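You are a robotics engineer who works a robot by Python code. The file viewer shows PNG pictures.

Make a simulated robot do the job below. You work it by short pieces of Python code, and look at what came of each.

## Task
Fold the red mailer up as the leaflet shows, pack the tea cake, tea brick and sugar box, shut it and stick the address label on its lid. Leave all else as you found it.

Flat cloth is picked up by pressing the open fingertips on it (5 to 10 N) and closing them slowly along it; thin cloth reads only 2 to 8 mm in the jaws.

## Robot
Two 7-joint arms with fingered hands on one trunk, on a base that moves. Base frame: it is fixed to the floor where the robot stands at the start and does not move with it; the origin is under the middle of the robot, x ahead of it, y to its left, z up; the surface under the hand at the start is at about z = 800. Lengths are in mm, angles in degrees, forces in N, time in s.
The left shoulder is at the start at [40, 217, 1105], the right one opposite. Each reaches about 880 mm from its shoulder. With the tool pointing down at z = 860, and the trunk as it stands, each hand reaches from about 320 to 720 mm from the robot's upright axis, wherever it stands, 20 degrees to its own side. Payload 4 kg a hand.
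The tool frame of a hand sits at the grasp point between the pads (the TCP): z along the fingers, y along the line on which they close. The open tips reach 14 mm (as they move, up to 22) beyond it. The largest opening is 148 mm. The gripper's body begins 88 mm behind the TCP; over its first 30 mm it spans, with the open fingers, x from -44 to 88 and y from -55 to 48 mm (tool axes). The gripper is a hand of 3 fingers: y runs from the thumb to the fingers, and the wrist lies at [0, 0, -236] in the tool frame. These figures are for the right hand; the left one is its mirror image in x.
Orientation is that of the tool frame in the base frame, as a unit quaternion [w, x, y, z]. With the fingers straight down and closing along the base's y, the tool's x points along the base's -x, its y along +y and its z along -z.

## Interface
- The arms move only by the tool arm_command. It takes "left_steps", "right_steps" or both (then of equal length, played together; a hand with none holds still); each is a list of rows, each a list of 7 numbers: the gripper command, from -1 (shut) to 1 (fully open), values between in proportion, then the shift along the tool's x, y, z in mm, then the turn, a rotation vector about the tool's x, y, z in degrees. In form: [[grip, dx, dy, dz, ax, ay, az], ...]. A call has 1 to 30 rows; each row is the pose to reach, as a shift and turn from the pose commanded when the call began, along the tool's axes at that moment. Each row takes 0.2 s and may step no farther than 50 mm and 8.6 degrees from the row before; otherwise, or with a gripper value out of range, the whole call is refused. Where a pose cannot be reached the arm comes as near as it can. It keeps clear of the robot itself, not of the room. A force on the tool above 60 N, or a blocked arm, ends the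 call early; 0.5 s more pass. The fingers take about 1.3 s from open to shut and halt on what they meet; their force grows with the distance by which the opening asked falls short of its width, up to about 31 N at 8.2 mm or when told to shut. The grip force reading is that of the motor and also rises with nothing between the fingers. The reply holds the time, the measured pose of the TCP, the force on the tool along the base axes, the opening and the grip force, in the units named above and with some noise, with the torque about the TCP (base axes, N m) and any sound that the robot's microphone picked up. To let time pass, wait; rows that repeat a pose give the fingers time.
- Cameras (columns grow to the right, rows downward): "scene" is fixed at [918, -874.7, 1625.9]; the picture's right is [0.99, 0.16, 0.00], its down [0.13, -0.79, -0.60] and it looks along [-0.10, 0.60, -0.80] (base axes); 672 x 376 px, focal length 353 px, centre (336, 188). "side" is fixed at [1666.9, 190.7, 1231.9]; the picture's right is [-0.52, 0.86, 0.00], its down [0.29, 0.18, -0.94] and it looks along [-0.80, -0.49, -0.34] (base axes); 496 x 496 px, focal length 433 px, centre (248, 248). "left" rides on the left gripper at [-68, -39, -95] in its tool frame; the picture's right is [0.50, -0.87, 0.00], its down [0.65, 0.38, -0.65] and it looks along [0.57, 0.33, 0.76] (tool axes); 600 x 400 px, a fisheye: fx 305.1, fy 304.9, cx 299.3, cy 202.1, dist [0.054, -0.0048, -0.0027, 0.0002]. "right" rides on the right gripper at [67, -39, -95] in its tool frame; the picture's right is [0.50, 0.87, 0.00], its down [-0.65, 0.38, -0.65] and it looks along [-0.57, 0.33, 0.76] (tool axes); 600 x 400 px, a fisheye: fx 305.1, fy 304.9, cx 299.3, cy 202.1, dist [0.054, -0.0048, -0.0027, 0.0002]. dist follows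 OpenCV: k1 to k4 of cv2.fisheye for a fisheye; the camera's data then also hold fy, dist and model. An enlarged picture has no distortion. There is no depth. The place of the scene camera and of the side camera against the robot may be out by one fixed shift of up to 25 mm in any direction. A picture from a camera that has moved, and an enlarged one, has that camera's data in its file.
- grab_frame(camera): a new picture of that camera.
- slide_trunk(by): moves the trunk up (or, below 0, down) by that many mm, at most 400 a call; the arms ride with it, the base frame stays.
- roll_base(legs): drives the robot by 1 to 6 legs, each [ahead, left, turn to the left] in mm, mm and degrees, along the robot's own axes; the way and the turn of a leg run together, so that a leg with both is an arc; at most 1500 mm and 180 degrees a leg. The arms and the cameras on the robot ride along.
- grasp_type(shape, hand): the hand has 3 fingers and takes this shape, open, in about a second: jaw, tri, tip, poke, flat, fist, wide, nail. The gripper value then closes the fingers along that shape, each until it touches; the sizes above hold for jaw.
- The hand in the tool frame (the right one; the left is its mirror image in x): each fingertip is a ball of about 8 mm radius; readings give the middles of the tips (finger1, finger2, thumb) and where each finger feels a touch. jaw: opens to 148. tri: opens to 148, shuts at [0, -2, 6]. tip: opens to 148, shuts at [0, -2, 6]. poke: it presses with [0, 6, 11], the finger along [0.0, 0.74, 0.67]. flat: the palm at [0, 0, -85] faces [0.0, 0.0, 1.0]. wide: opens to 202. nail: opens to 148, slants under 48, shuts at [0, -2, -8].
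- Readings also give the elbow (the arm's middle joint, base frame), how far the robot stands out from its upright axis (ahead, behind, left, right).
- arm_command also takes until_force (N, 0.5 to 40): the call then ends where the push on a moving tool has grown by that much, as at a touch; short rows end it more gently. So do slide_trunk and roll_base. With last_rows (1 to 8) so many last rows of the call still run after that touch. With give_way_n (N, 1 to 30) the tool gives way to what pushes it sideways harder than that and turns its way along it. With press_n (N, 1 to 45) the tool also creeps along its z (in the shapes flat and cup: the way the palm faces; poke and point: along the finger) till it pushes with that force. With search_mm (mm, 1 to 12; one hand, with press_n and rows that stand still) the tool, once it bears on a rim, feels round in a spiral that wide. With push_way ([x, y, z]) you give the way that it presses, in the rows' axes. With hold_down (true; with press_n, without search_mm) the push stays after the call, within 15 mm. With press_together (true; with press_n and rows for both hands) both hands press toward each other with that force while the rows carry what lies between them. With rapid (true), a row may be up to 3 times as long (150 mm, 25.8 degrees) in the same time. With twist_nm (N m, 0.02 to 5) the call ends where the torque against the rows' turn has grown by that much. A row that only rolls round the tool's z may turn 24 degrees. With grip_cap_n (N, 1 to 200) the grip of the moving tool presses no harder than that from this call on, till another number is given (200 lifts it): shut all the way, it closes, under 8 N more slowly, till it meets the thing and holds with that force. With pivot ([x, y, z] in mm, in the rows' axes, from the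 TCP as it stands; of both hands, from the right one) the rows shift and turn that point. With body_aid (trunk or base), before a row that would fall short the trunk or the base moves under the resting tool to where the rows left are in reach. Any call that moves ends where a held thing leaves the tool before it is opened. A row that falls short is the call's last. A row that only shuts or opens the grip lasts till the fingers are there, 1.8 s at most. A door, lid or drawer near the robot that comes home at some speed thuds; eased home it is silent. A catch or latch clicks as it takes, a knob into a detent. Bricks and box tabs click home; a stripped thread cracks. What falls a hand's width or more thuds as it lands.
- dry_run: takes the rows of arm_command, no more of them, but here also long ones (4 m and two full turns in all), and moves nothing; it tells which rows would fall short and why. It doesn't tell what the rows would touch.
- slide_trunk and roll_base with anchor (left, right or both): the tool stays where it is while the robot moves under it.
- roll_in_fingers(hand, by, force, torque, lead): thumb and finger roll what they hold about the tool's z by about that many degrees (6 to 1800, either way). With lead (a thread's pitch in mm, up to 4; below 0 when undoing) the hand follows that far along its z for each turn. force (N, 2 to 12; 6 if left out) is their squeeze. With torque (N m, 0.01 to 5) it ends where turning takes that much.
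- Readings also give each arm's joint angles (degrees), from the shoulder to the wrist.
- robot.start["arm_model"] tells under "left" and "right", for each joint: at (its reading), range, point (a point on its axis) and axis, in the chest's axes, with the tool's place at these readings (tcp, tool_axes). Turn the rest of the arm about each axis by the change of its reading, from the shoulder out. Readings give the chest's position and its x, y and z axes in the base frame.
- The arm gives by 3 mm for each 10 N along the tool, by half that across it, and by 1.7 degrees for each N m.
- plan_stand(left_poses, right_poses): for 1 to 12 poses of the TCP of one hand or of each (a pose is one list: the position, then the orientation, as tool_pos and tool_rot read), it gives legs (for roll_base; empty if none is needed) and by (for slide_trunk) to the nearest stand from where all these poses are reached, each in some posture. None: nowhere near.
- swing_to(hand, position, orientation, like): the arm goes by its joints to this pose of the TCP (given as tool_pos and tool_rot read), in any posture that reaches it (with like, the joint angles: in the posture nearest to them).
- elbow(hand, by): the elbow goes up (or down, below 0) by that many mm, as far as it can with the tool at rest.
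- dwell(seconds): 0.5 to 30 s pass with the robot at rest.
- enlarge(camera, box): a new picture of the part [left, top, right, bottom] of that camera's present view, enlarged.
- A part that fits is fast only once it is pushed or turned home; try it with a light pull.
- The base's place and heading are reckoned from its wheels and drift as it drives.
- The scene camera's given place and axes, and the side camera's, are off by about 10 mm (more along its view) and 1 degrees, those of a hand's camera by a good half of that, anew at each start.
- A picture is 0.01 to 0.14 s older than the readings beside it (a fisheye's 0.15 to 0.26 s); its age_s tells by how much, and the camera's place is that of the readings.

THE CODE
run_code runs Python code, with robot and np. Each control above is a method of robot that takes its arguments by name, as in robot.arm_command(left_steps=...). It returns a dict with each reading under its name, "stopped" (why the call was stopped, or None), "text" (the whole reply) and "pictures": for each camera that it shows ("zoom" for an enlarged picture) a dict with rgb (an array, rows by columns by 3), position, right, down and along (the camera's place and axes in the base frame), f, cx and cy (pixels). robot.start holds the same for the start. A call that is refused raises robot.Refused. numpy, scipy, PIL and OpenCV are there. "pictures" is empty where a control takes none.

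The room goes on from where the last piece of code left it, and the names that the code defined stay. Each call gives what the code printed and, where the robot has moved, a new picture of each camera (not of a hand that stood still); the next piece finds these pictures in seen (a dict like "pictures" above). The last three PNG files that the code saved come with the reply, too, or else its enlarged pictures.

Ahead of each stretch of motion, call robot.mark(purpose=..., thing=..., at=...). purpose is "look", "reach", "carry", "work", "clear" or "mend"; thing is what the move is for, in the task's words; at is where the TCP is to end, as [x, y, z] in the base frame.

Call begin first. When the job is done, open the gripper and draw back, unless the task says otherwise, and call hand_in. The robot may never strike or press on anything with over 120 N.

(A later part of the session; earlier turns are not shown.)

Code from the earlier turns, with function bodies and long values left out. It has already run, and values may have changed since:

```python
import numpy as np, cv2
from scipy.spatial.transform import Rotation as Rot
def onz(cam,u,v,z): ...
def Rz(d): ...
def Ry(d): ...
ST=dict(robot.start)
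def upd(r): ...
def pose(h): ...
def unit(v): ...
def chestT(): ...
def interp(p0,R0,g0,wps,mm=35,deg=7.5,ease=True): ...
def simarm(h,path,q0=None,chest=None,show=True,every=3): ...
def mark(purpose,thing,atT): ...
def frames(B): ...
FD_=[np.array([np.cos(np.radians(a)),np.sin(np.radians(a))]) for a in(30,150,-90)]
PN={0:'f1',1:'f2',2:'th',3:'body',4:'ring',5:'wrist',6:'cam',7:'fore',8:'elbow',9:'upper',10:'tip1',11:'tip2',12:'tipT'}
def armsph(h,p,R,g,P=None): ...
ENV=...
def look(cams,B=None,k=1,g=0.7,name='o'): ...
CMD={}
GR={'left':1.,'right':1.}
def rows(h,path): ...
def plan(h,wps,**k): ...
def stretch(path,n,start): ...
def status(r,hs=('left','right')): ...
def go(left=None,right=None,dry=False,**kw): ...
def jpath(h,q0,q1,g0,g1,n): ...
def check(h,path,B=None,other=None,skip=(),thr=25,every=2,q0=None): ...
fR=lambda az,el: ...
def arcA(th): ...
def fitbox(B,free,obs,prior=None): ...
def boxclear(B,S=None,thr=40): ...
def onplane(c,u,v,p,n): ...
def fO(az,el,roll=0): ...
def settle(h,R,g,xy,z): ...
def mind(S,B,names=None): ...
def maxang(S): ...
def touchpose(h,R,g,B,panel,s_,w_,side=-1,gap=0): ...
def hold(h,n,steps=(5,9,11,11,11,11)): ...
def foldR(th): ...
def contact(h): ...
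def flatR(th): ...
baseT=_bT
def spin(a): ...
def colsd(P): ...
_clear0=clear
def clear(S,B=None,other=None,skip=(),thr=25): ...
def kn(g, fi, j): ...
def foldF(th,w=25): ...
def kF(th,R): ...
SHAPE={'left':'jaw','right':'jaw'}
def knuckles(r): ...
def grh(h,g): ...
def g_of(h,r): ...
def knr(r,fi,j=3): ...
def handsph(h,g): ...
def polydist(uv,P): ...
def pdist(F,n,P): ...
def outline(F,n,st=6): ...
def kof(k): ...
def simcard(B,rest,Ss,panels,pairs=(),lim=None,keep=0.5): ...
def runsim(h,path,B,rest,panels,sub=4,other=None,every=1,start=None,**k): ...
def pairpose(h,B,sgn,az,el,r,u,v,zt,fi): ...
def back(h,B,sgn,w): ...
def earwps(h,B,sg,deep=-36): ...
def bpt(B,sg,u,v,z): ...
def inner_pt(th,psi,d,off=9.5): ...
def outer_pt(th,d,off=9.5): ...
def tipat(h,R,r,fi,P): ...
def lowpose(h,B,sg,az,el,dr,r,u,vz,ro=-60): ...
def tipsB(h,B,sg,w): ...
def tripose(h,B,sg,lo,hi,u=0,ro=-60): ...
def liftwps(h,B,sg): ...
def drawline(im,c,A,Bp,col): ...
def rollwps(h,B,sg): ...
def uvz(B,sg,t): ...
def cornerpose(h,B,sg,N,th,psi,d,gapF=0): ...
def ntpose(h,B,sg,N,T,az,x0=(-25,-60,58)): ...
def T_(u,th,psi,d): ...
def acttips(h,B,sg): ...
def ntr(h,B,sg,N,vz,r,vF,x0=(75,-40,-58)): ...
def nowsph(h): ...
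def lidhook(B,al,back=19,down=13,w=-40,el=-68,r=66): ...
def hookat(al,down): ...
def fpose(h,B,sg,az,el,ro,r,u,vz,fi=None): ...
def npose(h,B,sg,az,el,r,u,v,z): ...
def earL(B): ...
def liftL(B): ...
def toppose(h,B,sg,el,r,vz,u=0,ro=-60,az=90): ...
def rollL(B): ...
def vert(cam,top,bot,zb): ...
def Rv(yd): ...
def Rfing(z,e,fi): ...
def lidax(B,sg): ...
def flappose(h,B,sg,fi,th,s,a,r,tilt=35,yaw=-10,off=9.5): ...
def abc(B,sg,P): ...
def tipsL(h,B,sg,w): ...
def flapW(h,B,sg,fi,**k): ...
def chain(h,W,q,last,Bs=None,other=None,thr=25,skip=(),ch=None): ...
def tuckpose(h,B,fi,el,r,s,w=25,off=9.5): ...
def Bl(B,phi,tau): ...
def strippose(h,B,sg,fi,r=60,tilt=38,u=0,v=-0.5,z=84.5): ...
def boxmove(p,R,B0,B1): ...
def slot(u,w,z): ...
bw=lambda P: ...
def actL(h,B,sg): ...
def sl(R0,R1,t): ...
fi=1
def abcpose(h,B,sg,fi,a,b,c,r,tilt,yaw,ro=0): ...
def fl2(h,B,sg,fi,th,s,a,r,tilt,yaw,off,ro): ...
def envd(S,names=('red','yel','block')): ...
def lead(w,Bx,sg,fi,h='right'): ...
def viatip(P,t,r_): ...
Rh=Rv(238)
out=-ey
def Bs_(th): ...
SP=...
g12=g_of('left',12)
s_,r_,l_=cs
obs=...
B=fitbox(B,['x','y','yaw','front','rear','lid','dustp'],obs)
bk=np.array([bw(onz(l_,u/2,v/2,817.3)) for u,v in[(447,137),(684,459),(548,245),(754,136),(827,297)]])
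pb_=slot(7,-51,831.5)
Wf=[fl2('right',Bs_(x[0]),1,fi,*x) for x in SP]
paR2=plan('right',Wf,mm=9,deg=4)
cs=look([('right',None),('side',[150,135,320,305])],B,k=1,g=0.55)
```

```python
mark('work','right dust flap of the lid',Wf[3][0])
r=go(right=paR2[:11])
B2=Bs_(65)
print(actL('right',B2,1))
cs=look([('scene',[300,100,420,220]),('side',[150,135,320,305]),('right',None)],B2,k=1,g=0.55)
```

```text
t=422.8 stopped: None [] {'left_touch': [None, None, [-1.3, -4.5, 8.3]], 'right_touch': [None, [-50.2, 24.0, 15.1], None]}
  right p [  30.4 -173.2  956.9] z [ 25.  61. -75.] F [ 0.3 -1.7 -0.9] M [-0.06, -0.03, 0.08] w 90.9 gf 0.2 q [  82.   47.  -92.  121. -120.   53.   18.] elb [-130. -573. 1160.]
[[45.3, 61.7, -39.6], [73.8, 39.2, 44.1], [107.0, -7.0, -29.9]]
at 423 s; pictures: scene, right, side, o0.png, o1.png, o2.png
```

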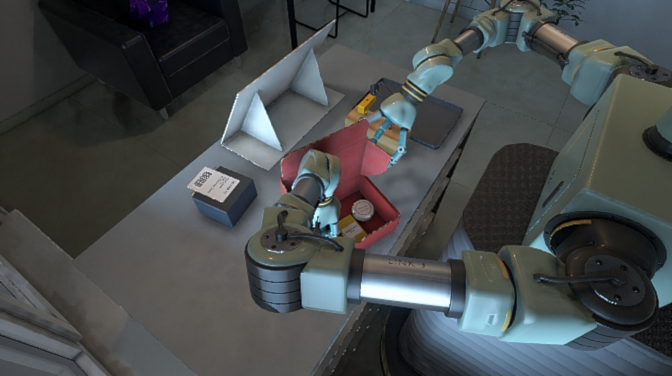

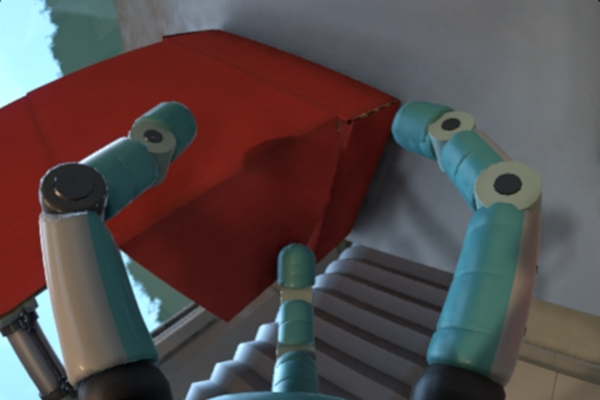

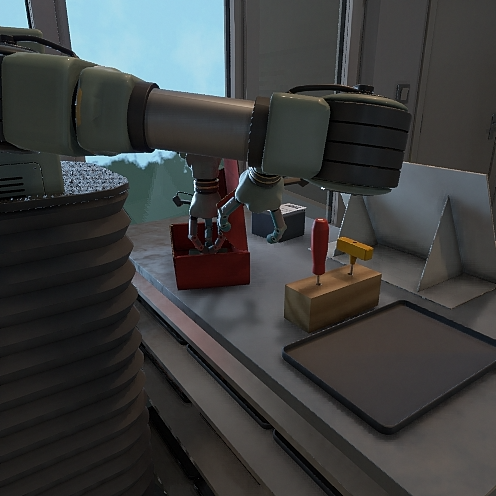

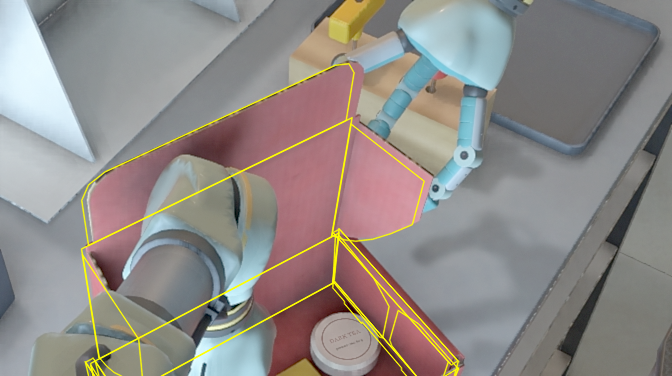

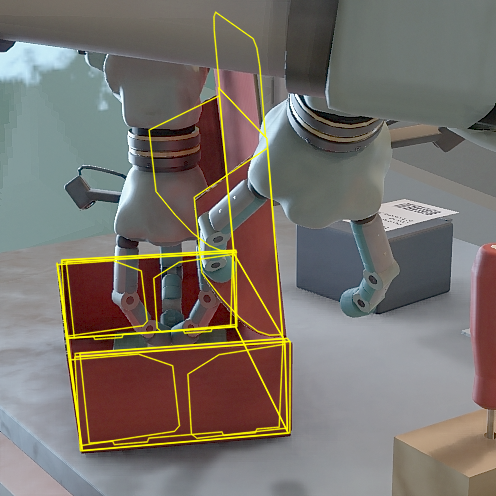

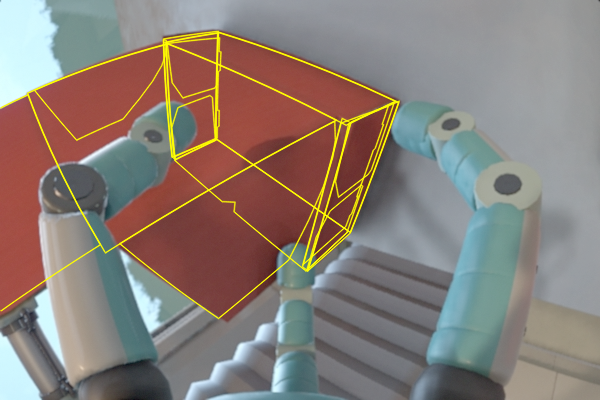

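```python
def Bs_(th): return dict(B,rear=np.interp(th,[10,20,60,100,130],[91.4,92,92,90.5,88.5]),lid=np.interp(th,[10,20,60,100,140],[0,3,3,0,-0.5]),dustp=th)
Wf=[fl2('right',Bs_(x[0]),1,fi,*x) for x in SP[4:]]
pa=plan('right',Wf,mm=7,deg=3.5);print(len(pa))
mark('work','right dust flap of the lid',Wf[-1][0])
r=go(right=pa)
B2=Bs_(152)
print(actL('right',B2,1))
cs=look([('scene',[300,100,420,220]),('side',[150,135,320,305]),('right',None)],B2,k=2,g=0.55)
```

```text
12
t=425.9 stopped: None [] {'left_touch': [None, None, [-0.6, -4.9, 7.3]], 'right_touch': [None, [-25.7, 12.1, 10.5], None]}
  right p [  58.2 -111.   963.9] z [ 36.  73. -58.] F [-1.8  0.5 -0.5] M [-0.04, -0.01, 0.01] w 50.0 gf 5.2 q [  72.   42.  -85.  119. -135.   44.   40.] elb [-120. -547. 1104.]
[[65.7, -20.6, -10.9], [82.2, -37.4, 34.2], [107.3, -50.7, -12.0]]
at 427 s; pictures: scene, right, side, o0.png, o1.png, o2.png
```

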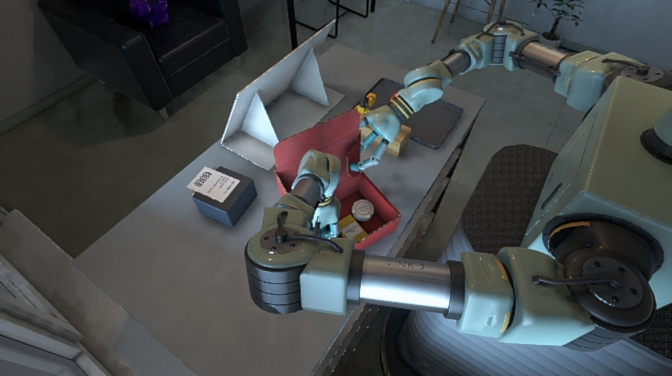

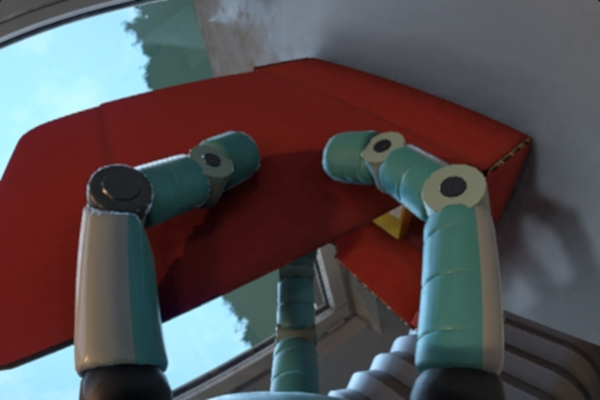

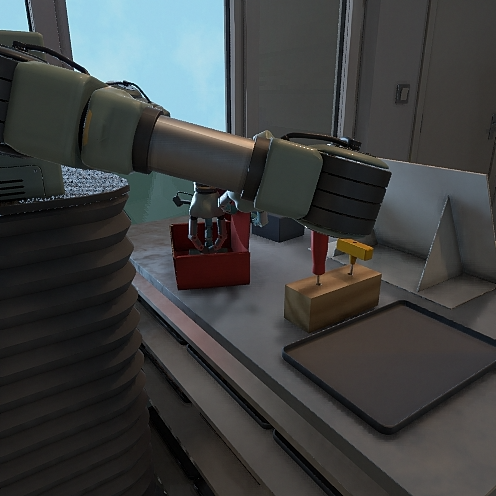

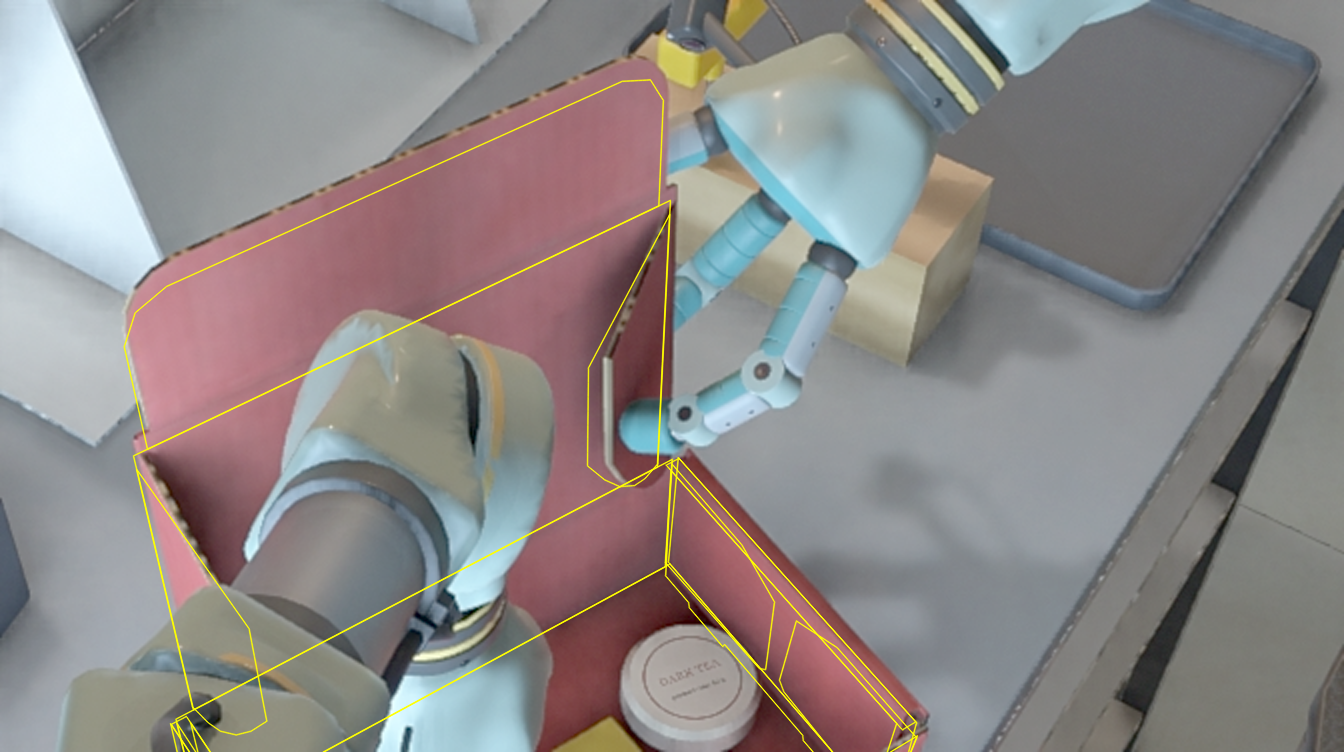

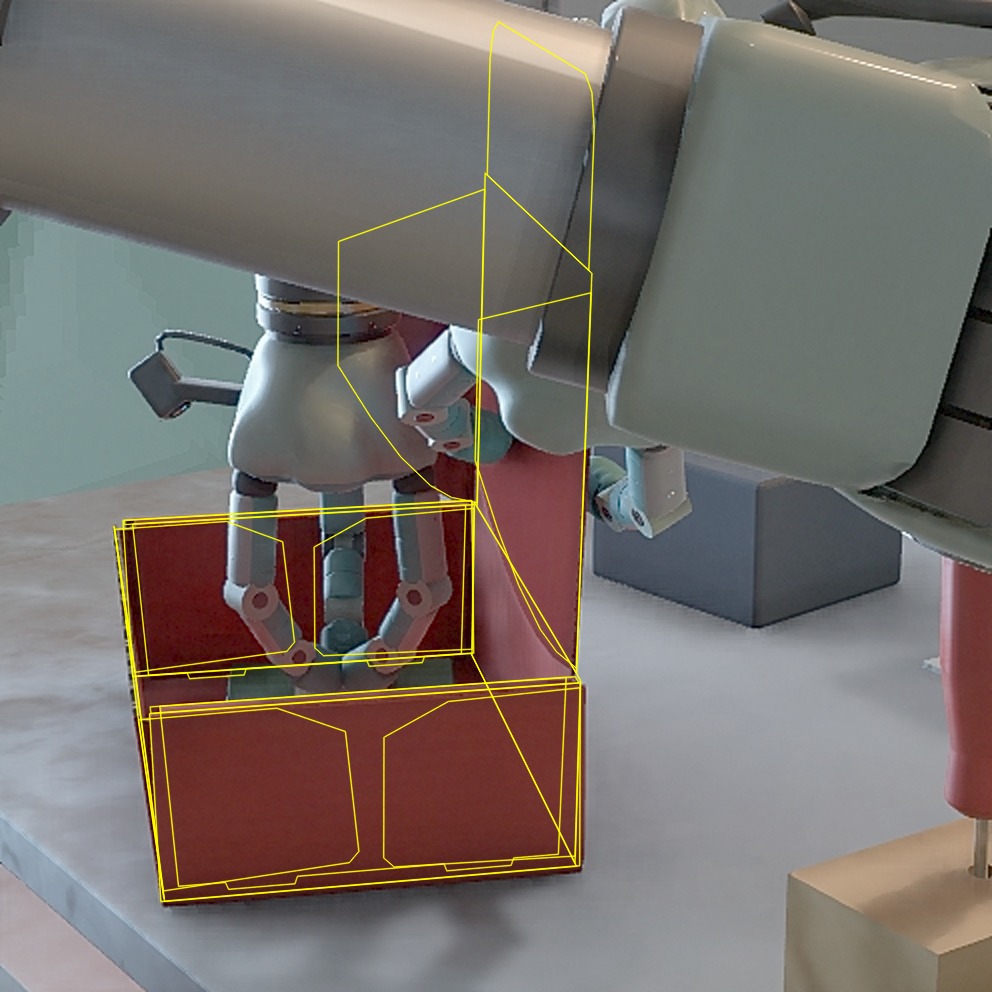

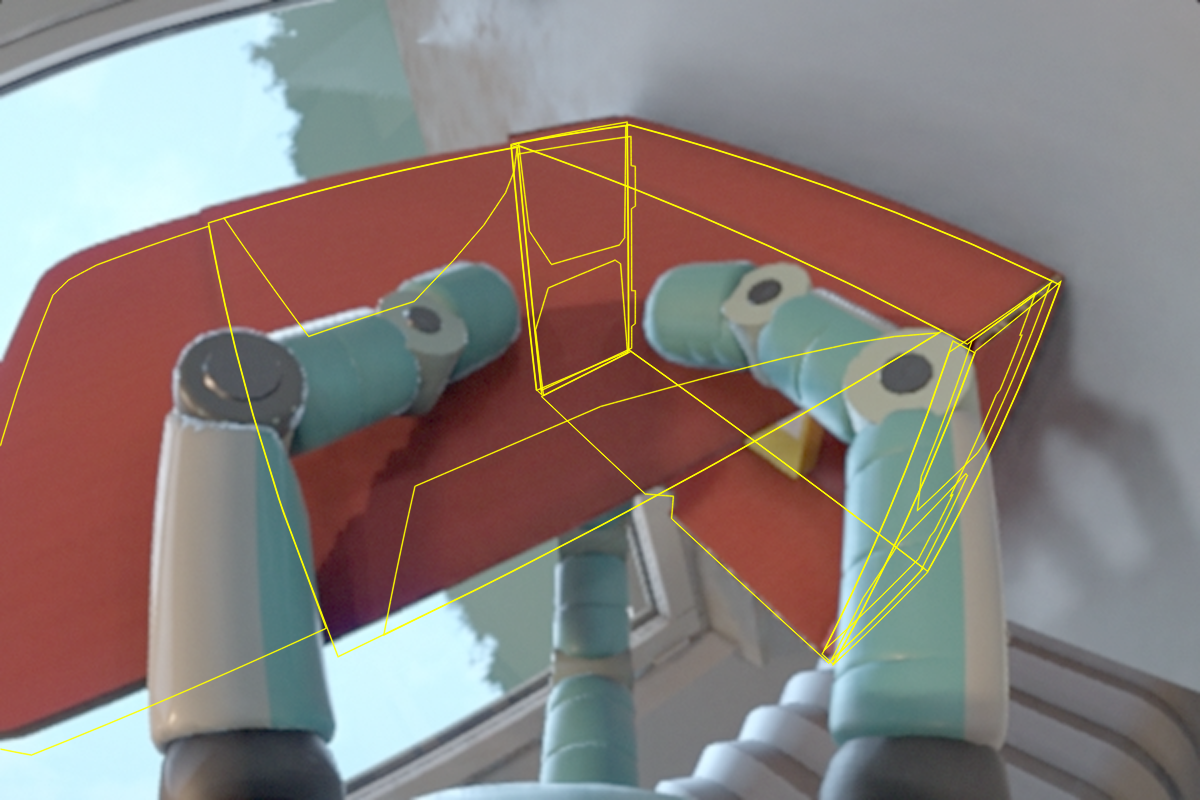

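```python
r=upd(robot.dwell(seconds=2));status(r,['right'])
cs=look([('scene',[300,100,420,220])],None,k=2,g=0.55)
print(actL('right',B2,1))
```

```text
t=428.8 stopped: None [] {'left_touch': [None, None, [-1.1, -3.9, 7.0]], 'right_touch': [None, [-22.6, 11.0, 8.6], None]}
  right p [  58.1 -111.2  963.9] z [ 36.  73. -58.] F [-1.2 -1.1 -0.1] M [-0.05, -0.01, 0.02] w 44.5 gf 0.0 q [  72.   42.  -85.  119. -135.   44.   41.] elb [-120. -547. 1104.]
[[63.3, -21.7, -12.2], [82.5, -38.9, 33.6], [106.2, -51.1, -12.1]]
at 429 s; pictures: scene, right, side, o0.png
```

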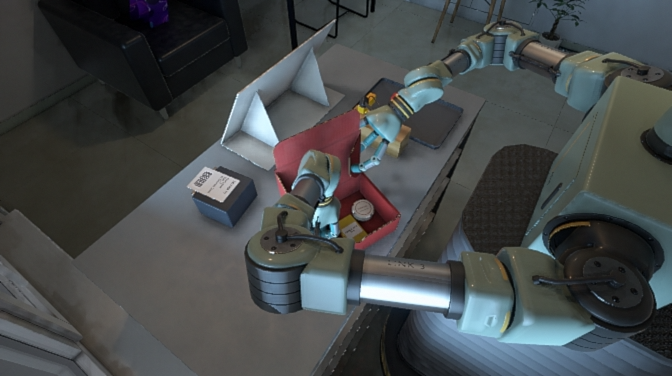

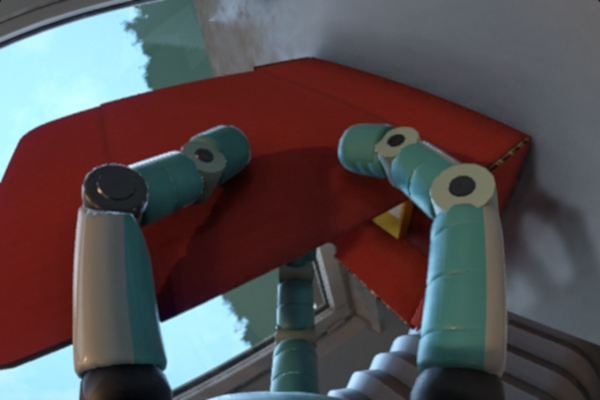

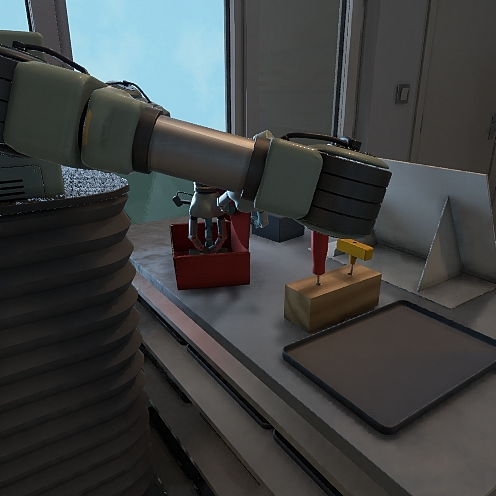

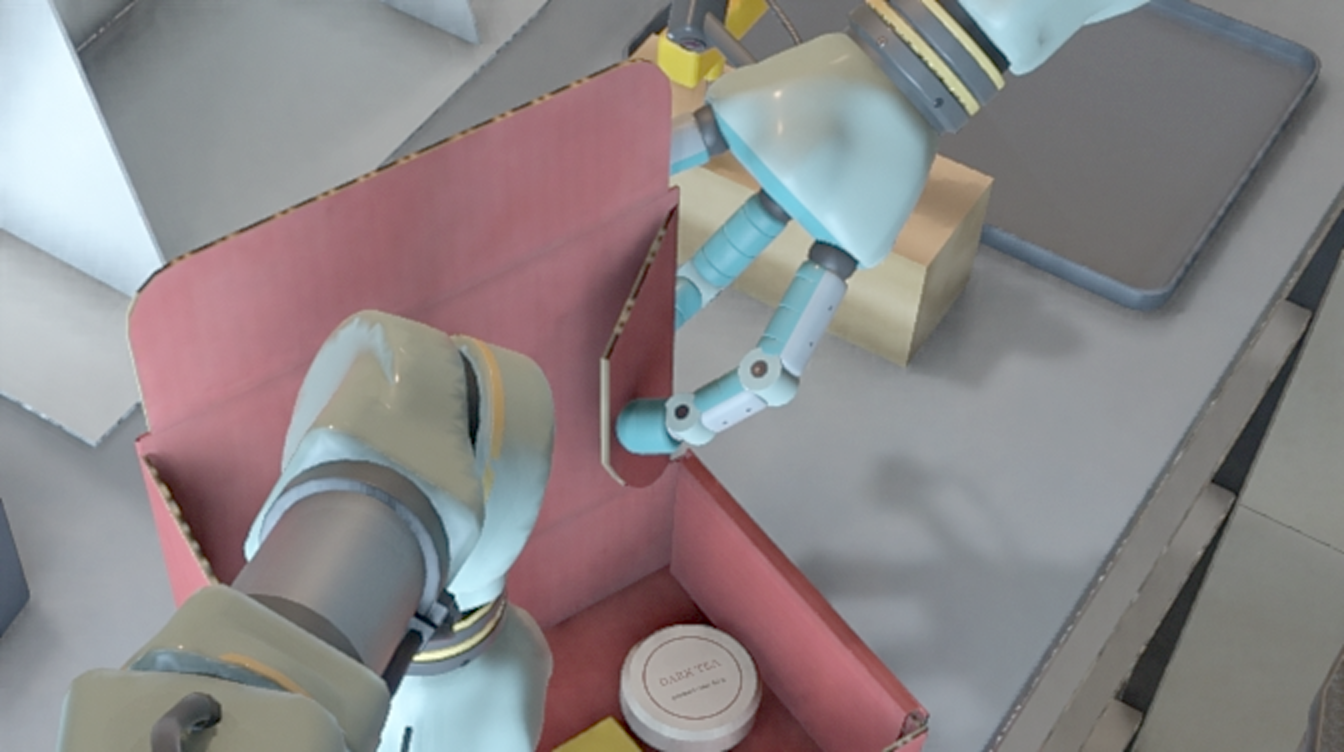

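```python
c_=cs[0]
obs=[(c_,605/2,359/2,'dustp',65,123),(c_,606/2,463/2,'dustp',65,68),(c_,676/2,188/2,'lid',152,111.3),(c_,138/2,440/2,'lid',152,-111.3),(c_,674/2,207/2,'dustp',0,145),(c_,670/2,565/2,'base',-76.7,113.5,1.5),(c_,684/2,454/2,'stripp',3,-79,-1.5),(c_,927/2,728/2,'front',73.5,119)]
B3=fitbox(B2,['x','y','rear','lid','dustp'],obs)
print(actL('right',B3,1))
```

```text
{'x': np.float64(12.9), 'y': np.float64(-12.1), 'rear': np.float64(93.1), 'lid': np.float64(-8.9), 'dustp': np.float64(149.3)} res [0.7 0.9 0.6 1.4 1.2 1.7 0.3 0.6]
[[64.7, -27.1, -14.2], [80.8, -44.2, 32.8], [107.5, -56.5, -11.2]]
at 429 s; pictures: none, as the robot has not moved
```

```python
r=upd(robot.dwell(seconds=10))
CMD.pop('right',None)
B2=dict(B,rear=88.5,lid=-1.5)
WR=[fl2('right',B2,1,fi,125,48,85,40,38,-6,9.5,0),fl2('right',B2,1,fi,90,45,90,45,42,-6,14,0),fl2('right',B2,1,fi,90,50,112,42,46,-8,40,0)]
paR=plan('right',WR,mm=18,deg=6)
o=check('right',paR,dict(B2,dustp=90),nowsph('left'),every=1,thr=25)
mark('clear','right dust flap of the lid',WR[-1][0])
r=go(right=paR)
cs=look([('scene',[300,100,420,220]),('right',None)],dict(B,dustp=90,rear=89,lid=0),k=2,g=0.55)
```

```text
0 [  54. -119.  965.] [  73.   42.  -85.  119. -133.   45.   39.] elb [-124. -552. 1114.]  dustp/f2:-7 lid/tipT:3 tuck/th:7
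1 [  49. -133.  968.] [  74.   44.  -86.  120. -131.   47.   38.] elb [-128. -560. 1124.]  dustp/f2:-8 lid/tipT:6 tuck/th:11
2 [  45. -148.  970.] [  76.   46.  -87.  121. -128.   47.   36.] elb [-134. -570. 1134.]  dustp/tip2:-9 lid/tipT:10 tuck/th:14
3 [  42. -162.  973.] [  78.   48.  -88.  122. -125.   49.   34.] elb [-139. -578. 1143.]  dustp/tip2:4 lid/tipT:13 tuck/th:18
4 [  36. -172.  979.] [  80.   49.  -88.  123. -124.   51.   33.] elb [-143. -584. 1153.]  lid/tipT:11 dustp/tipT:11 tuck/th:20
5 [  28. -181.  991.] [  82.   50.  -88.  126. -124.   54.   33.] elb [-146. -589. 1165.]  lid/tipT:11 dustp/tipT:11 tuck/tipT:19
6 [  25. -183.  996.] [  84.   50.  -88.  126. -123.   56.   33.] elb [-146. -590. 1171.]  dustp/tipT:12 lid/tipT:13 tuck/tipT:19
t=441.2 stopped: None [] {'left_touch': [None, None, [-1.2, -4.5, 7.3]]}
  right p [  23.7 -184.1  996.1] z [ 32.  61. -72.] F [ 0.4 -0.   0. ] M [-0.0, 0.04, -0.01] w 67.4 gf 0.0 q [  84.   50.  -88.  128. -124.   56.   34.] elb [-145. -589. 1172.]
at 441 s; pictures: scene, right, side, o0.png, o1.png
```

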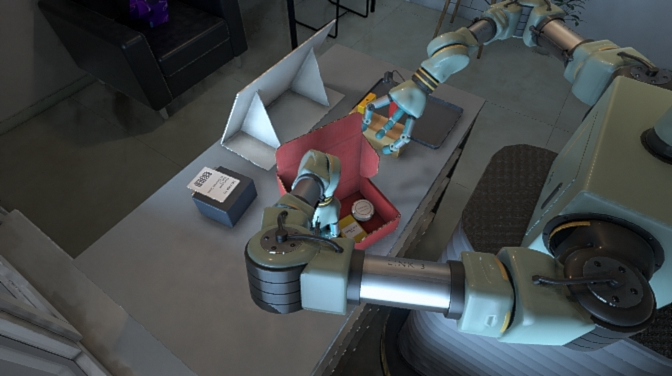

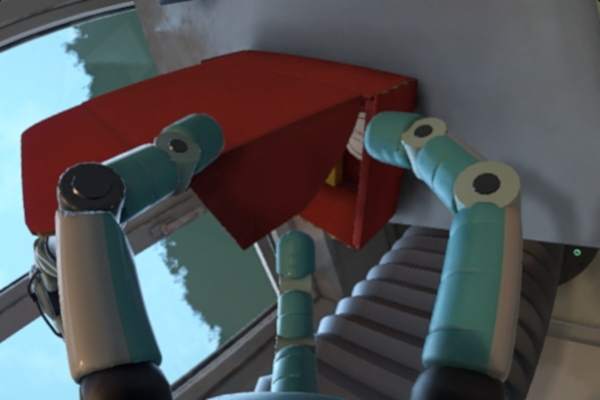

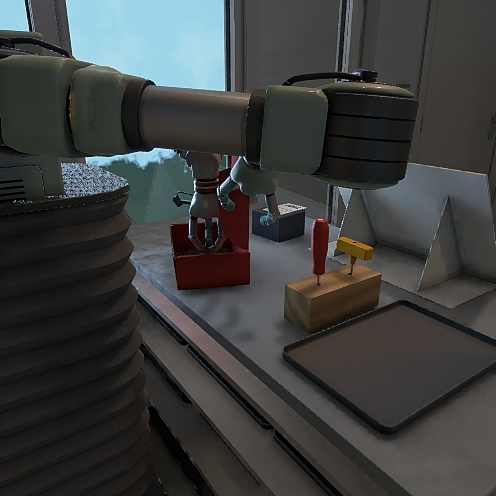

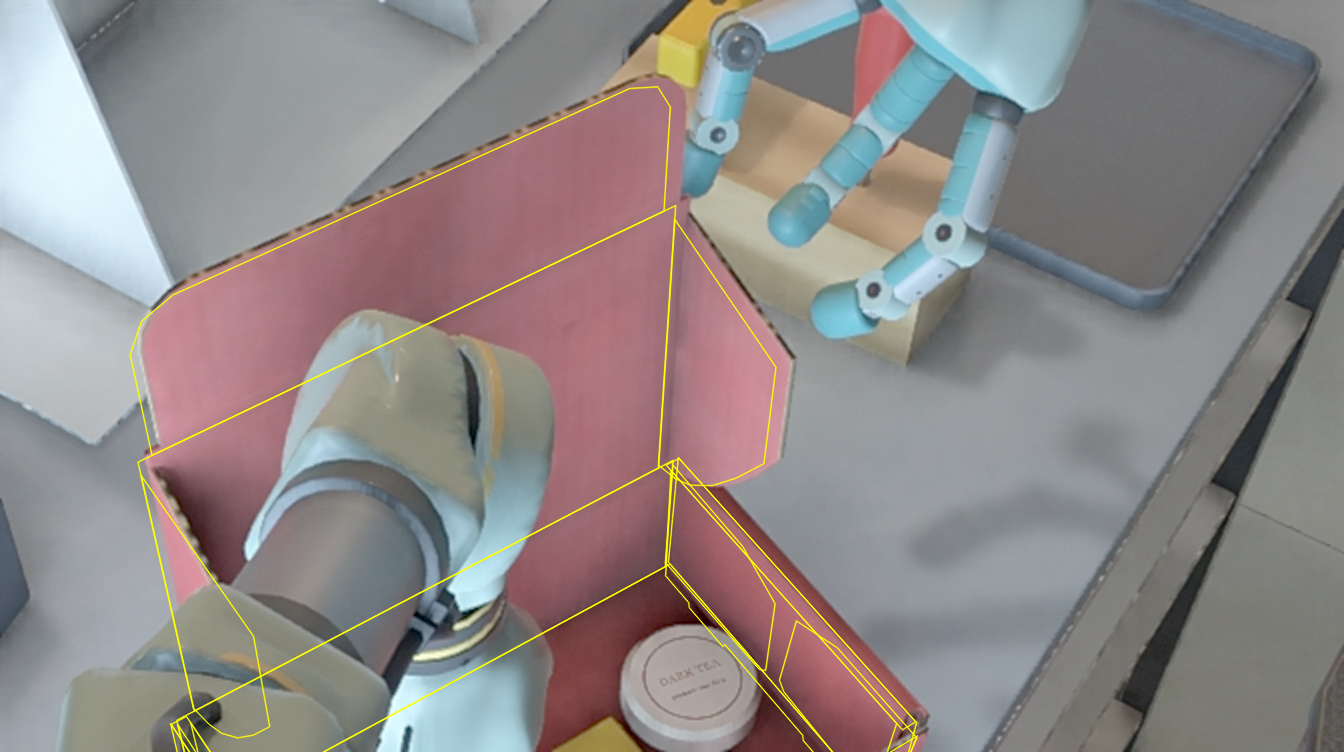

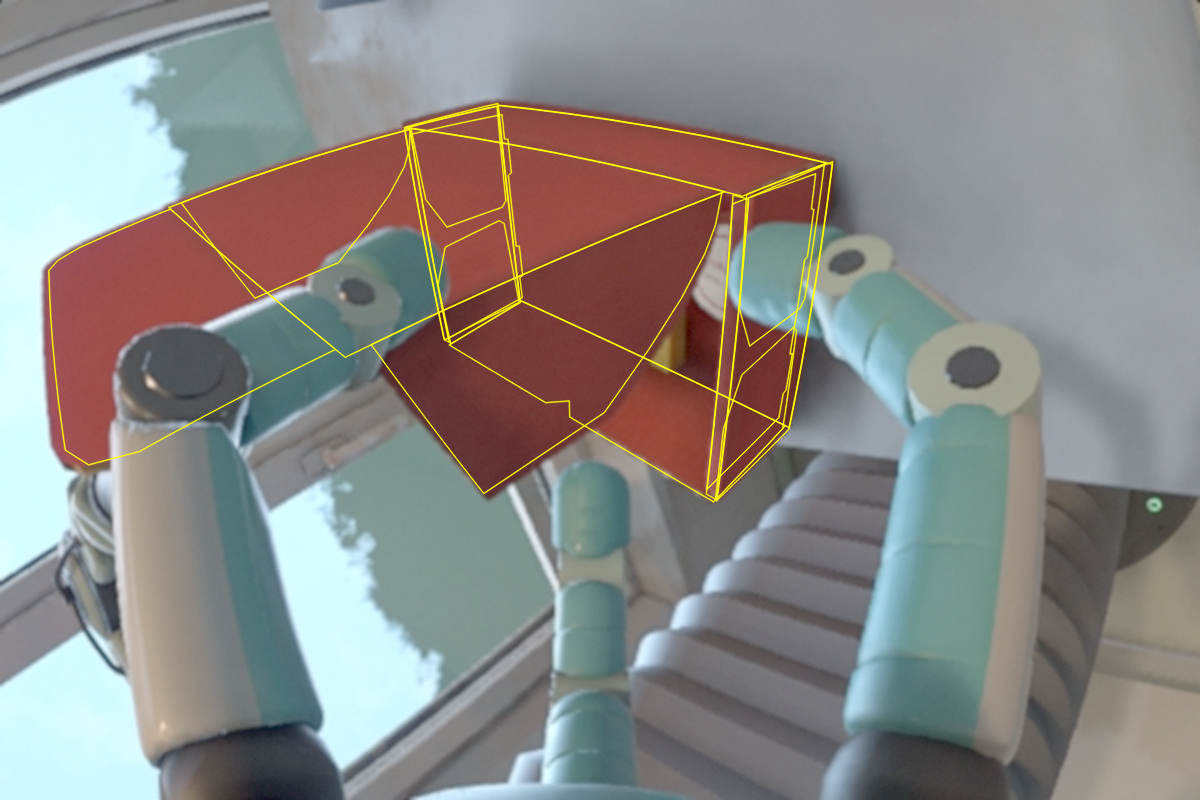

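```python
import inspect, time
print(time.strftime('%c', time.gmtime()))
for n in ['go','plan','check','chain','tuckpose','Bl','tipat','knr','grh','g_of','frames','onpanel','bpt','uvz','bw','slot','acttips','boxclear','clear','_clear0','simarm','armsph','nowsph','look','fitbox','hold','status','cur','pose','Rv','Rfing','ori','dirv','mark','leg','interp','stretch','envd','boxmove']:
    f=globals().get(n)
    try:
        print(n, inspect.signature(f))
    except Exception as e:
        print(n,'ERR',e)
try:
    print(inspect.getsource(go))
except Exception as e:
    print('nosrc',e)
print(B)
print(status())
```

```text
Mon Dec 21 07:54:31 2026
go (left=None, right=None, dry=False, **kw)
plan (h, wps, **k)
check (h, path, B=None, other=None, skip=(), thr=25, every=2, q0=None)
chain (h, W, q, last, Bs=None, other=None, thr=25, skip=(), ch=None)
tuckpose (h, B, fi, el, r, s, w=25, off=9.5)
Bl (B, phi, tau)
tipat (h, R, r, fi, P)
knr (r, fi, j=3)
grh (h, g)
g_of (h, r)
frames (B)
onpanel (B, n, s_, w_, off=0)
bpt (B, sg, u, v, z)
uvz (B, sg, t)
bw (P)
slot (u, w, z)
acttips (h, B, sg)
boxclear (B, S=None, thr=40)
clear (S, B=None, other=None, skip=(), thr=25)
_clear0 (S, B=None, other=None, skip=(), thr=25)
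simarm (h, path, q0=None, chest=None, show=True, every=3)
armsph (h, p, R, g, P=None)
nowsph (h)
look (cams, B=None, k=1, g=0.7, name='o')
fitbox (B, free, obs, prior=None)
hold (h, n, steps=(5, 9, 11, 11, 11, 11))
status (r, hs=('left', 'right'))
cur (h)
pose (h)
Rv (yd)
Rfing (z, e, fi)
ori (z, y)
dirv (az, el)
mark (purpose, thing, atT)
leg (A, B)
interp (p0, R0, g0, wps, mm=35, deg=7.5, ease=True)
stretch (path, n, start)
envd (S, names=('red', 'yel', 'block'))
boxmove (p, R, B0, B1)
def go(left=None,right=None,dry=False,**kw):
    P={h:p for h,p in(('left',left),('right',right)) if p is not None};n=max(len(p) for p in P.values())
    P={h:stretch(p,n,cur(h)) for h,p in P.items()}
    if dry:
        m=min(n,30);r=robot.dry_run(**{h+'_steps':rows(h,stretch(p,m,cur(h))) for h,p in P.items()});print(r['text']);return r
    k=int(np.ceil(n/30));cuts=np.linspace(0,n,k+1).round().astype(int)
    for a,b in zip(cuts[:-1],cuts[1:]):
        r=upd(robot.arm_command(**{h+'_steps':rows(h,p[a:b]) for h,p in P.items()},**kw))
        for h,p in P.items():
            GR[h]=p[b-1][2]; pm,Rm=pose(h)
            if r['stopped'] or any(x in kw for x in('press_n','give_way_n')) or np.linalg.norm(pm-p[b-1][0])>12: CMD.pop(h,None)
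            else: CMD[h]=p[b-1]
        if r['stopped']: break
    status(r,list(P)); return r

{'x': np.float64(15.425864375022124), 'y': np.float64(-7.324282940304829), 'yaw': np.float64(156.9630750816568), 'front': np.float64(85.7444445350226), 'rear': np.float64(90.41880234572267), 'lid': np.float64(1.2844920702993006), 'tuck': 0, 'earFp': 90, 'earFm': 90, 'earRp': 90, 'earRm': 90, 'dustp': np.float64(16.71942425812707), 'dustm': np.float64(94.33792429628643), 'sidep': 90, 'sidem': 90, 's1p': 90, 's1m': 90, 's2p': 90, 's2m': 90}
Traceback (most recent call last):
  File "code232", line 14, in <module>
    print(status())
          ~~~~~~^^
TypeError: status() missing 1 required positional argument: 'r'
at 441 s; pictures: none, as the robot has not moved
```

```python
B['dustp']=90; B['dustm']=92
look([('scene',[260,105,420,285]),('side',[150,135,320,305])],B)
```

```text
at 441 s; pictures: o0.png, o1.png
```

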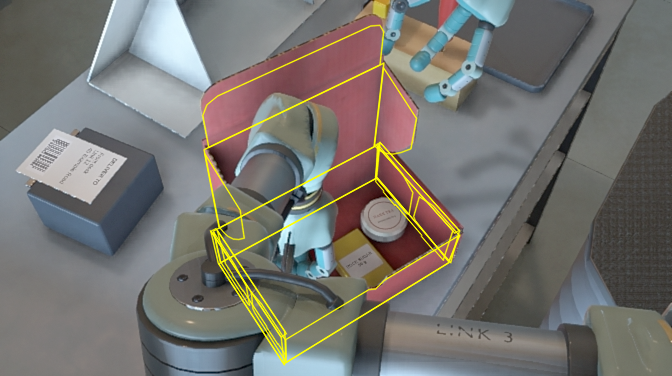

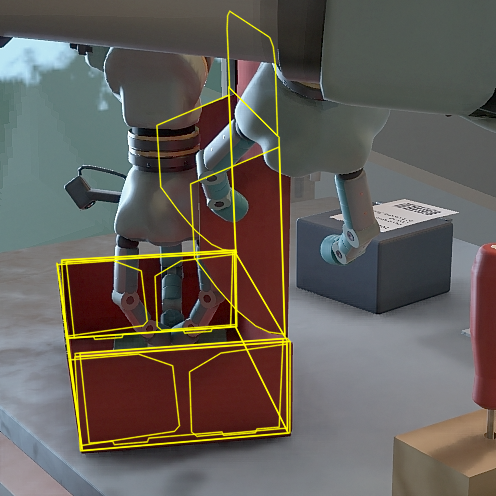

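```python
print(FD_,PN,ENV)
print(robot.start['arm_model']['right'])
c=look([('scene',None),('side',None),('right',None)],B,k=1.5)
```

```text
[array([0.9, 0.5]), array([-0.9,  0.5]), array([ 0., -1.])] {0: 'f1', 1: 'f2', 2: 'th', 3: 'body', 4: 'ring', 5: 'wrist', 6: 'cam', 7: 'fore', 8: 'elbow', 9: 'upper', 10: 'tip1', 11: 'tip2', 12: 'tipT'} {'table': ([-122, -735, 765], [512, 430, 800.0]), 'shelves': ([-125, -735, 0], [512, 430, 650]), 'block': ([8, -385, 800], [200, -312, 872]), 'red': ([42, -363, 870], [74, -331, 997]), 'yel': ([135, -390, 870], [160, -310, 938]), 'disp': ([255, 22, 800], [385, 150, 877]), 'leaflet': ([338, -476, 800], [495, -58, 1064]), 'window': ([-2000, 575, 0], [2000, 700, 2500]), 'sill': ([-2000, 440, 0], [2000, 700, 500]), 'tray': ([-75, -632, 800], [245, -397, 818]), 'handle': ([-185, 520, 800], [-130, 700, 960])}
{'at': [101.01, 51.73, -71.27, 122.03, -122.88, 139.97, 111.0], 'range': [[-66.0, 170.0], [-23.0, 147.0], [-147.0, 147.0], [2.0, 144.0], [-164.0, 164.0], [-164.0, 164.0], [-172.0, 172.0]], 'point': [[35.1, -145.4, 1.1], [35.1, -215.5, 1.2], [101.6, -301.5, 14.5], [276.9, -484.6, 59.4], [324.6, -414.0, 98.8], [370.5, -241.4, 160.2], [371.0, -241.4, 105.2]], 'axis': [[0.0, -1.0, 0.0009], [0.1953, -0.0009, -0.9807], [0.6074, -0.785, 0.1217], [-0.4323, -0.1981, 0.8797], [0.2429, 0.9139, 0.3251], [-0.3068, 0.8079, -0.5033], [0.0078, -0.0008, -1.0]], 'slides': [False, False, False, False, False, False, False], 'tcp': [372.4, -241.6, -75.5], 'tool_axes': [[-1.0, -0.0004, -0.0078], [-0.0004, 1.0, -0.0008], [0.0078, -0.0008, -1.0]]}
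at 441 s; pictures: o0.png, o1.png, o2.png
```

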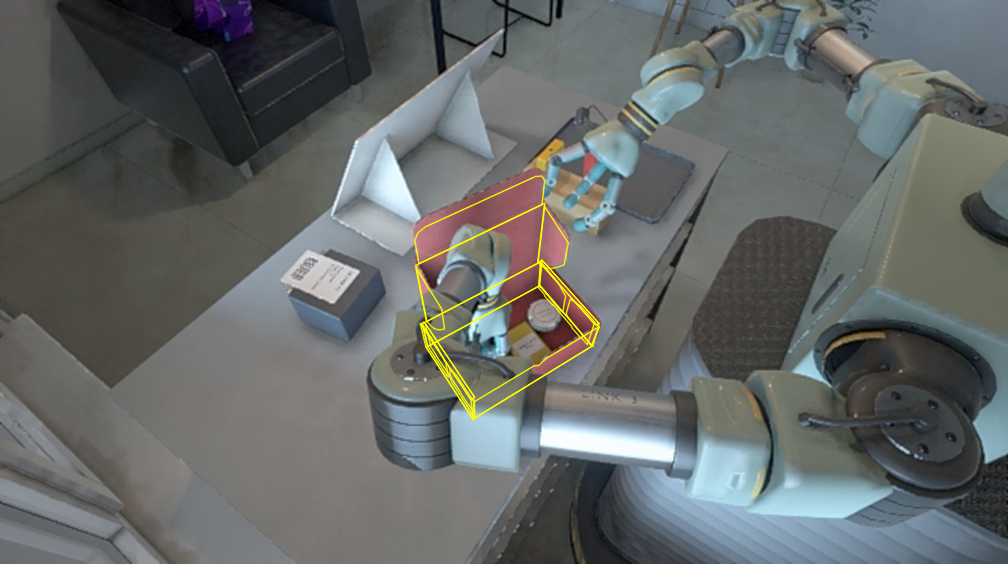

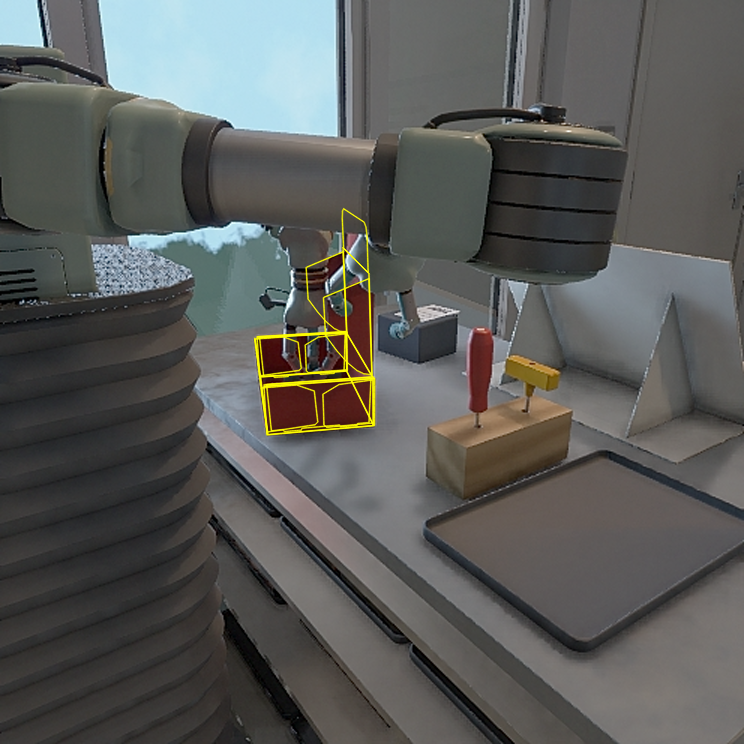

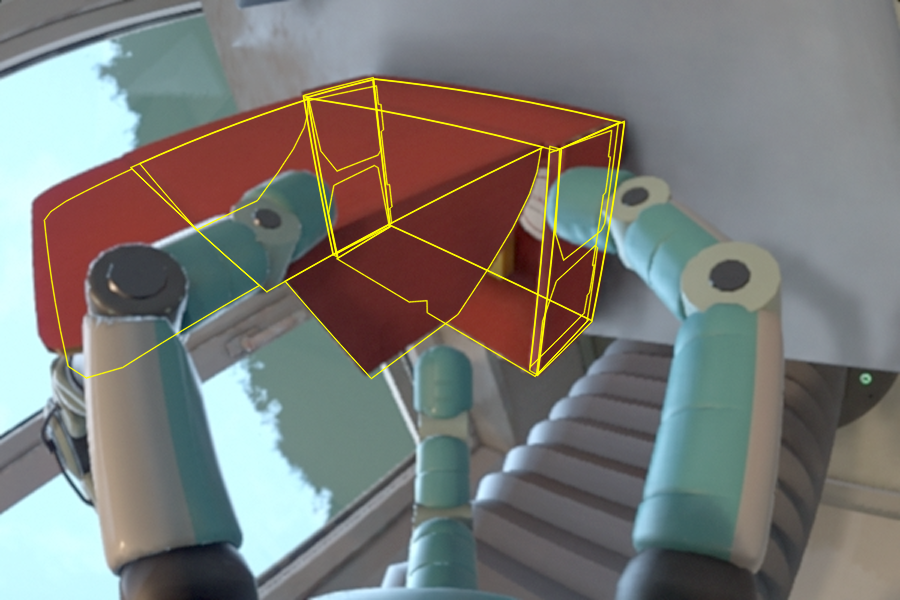

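```python
print(np.array([knuckles(r) for r in (12,22,40,60,76,82,95)]).round().tolist())
print(SHAPE,GR,chestT()[0],baseT())
def axes(B):
    o,ex,ey,ez=frames(B)['base'];return -ex,ey,ez   # rear, right, up
def handR(B,beta,roll,fi=1,lat=0):
    """tool points down and rearward (wrist elevation beta); finger fi at the front/low side, then rolled"""
    U,W,Z=axes(B);b=np.radians(beta);z=U*np.cos(b)-Z*np.sin(b);e=-U*np.sin(b)-Z*np.cos(b)
    R=Rfing(z,e,fi)@Rz(roll)
    return Rot.from_rotvec(e*np.radians(lat)).as_matrix()@R
def phal(R,r,i):
    a3=np.interp(r,[8,40,82,109],[-50,-22,14,38]);az=np.degrees(np.arctan2(FD_[i][1],FD_[i][0]))
    return R@Rz(az)@Ry(a3)
for roll in(0,30,-30):
    R=handR(B,55,roll);U,W,Z=axes(B)
    print(roll,[ (np.array([U,W,Z])@(R@knr(40,i))).round() for i in range(3)],(np.array([U,W,Z])@(R@[-68,-39,-95])).round())
# right hand backing search
U,W,Z=axes(B);pR,RR=pose('right');print('right now',bw(pR).round(),(np.array([U,W,Z])@RR).round(2),[bw(pR+RR@knr(42,i)).round() for i in range(3)])
pL,RL=pose('left');print('left now',bw(pL).round(),[bw(pL+RL@knr(12,i)).round() for i in range(3)])
SL=nowsph('left');qR=np.array(ST['right_joint angles'])
for r in(60,82):
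  for tw,tu in((15,0),(25,0),(25,10),(35,0),(35,10)):
    z=unit(-Z-W*np.tan(np.radians(tw))+U*np.tan(np.radians(tu)))
    R=Rfing(z,-U,1);P=slot(78.2+1.5+8+1,20,858);w_=tipat('right',R,r,1,P)
    pa=interp(pR,RR,GR['right'],[w_]);o=simarm('right',pa,show=False)
    print(r,tw,tu,w_[0].round(),o[-1][0].round(),'e%.0f'%o[-1][1],'elb',o[-1][2][3].round(),clear(armsph('right',*w_,o[-1][2]),B,SL,thr=40))
```

```text
[[[36.0, -88.0], [46.0, -37.0], [27.0, -8.0], [12.0, 6.0]], [[36.0, -88.0], [54.0, -39.0], [35.0, -11.0], [22.0, 6.0]], [[36.0, -88.0], [63.0, -44.0], [48.0, -13.0], [40.0, 6.0]], [[36.0, -88.0], [69.0, -48.0], [62.0, -15.0], [60.0, 6.0]], [[36.0, -88.0], [70.0, -49.0], [73.0, -15.0], [76.0, 6.0]], [[36.0, -88.0], [68.0, -47.0], [77.0, -14.0], [82.0, 6.0]], [[36.0, -88.0], [73.0, -51.0], [86.0, -20.0], [95.0, -1.0]]]
{'left': 'jaw', 'right': 'wide'} {'left': -0.8918918918918919, 'right': np.float64(-0.3267326732673267)} [-438.1 -113.9 1197.4] [-441.9 -114.9    0.2]
0 [array([20., 35.,  7.]), array([-29.,  -0., -28.]), array([ 20., -35.,   7.])] [-87. -68.  55.]
30 [array([ 3., 40., -5.]), array([-25., -20., -25.]), array([ 32., -20.,  15.])] [-55. -78.  78.]
-30 [array([32., 20., 15.]), array([-25.,  20., -25.]), array([  3., -40.,  -5.])] [-110.  -39.   39.]
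right now [ 77. 159. 195.] [[ 0.8 -0.5  0.1]
 [ 0.4  0.6 -0.7]
 [-0.3 -0.6 -0.7]] [array([ 97., 183., 166.]), array([ 35., 152., 189.]), array([ 99., 130., 216.])]
left now [  9. -52.  27.] [array([ 18., -45.,  21.]), array([ -2., -48.,  21.]), array([ 11., -64.,  21.])]
60 15 0 [144. -85. 864.] [  85.   10. -102.   69. -108.   72.    3.] e0 elb [ -39. -361. 1159.] lid/f2:-6 rear/f2:0 tuck/wrist:24 table/tip1:37
60 25 0 [143. -86. 863.] [  81.   17.  -98.   77. -110.   62.    7.] e0 elb [ -48. -404. 1139.] lid/f2:-6 rear/f2:-0 tuck/wrist:25 table/tip1:28 dustp/wrist:35
60 25 10 [140. -89. 872.] [  82.   18. -100.   87. -127.   63.   25.] e0 elb [ -49. -411. 1146.] tuck/wrist:-11 lid/f2:-8 rear/f2:-3 dustp/wrist:8
60 35 0 [143. -87. 863.] [  77.   22.  -95.   83. -111.   51.   10.] e0 elb [ -62. -438. 1116.] lid/f2:-6 rear/f2:-1 table/tip1:20 dustp/body:30 tuck/wrist:38
60 35 10 [140. -91. 870.] [  77.   23.  -96.   92. -130.   53.   28.] e0 elb [ -65. -446. 1118.] lid/f2:-8 rear/f2:-4 dustp/wrist:12 tuck/wrist:15 table/tip1:31
82 15 0 [164. -94. 864.] [  84.    9. -102.   63. -106.   72.   -3.] e0 elb [ -39. -354. 1157.] rear/tip2:2 lid/f2:6 table/tip1:32
82 25 0 [164. -95. 863.] [  81.   16.  -98.   72. -107.   62.    1.] e0 elb [ -47. -398. 1139.] rear/tip2:2 lid/f2:6 table/tip1:20
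82 25 10 [160. -99. 875.] [  83.   18. -100.   83. -123.   62.   20.] e0 elb [ -49. -411. 1149.] rear/tip2:2 lid/f2:4 tuck/wrist:10 dustp/wrist:28 table/tip1:38
82 35 0 [163. -96. 863.] [  77.   21.  -94.   77. -106.   52.    3.] e0 elb [ -61. -433. 1116.] rear/tip2:2 lid/f2:7 table/tip1:9
82 35 10 [ 159. -101.  872.] [  78.   23.  -96.   87. -125.   52.   23.] e0 elb [ -64. -446. 1122.] rear/tip2:2 lid/f2:4 table/tip1:24 tuck/wrist:31 dustp/wrist:32
at 441 s; pictures: none, as the robot has not moved
```

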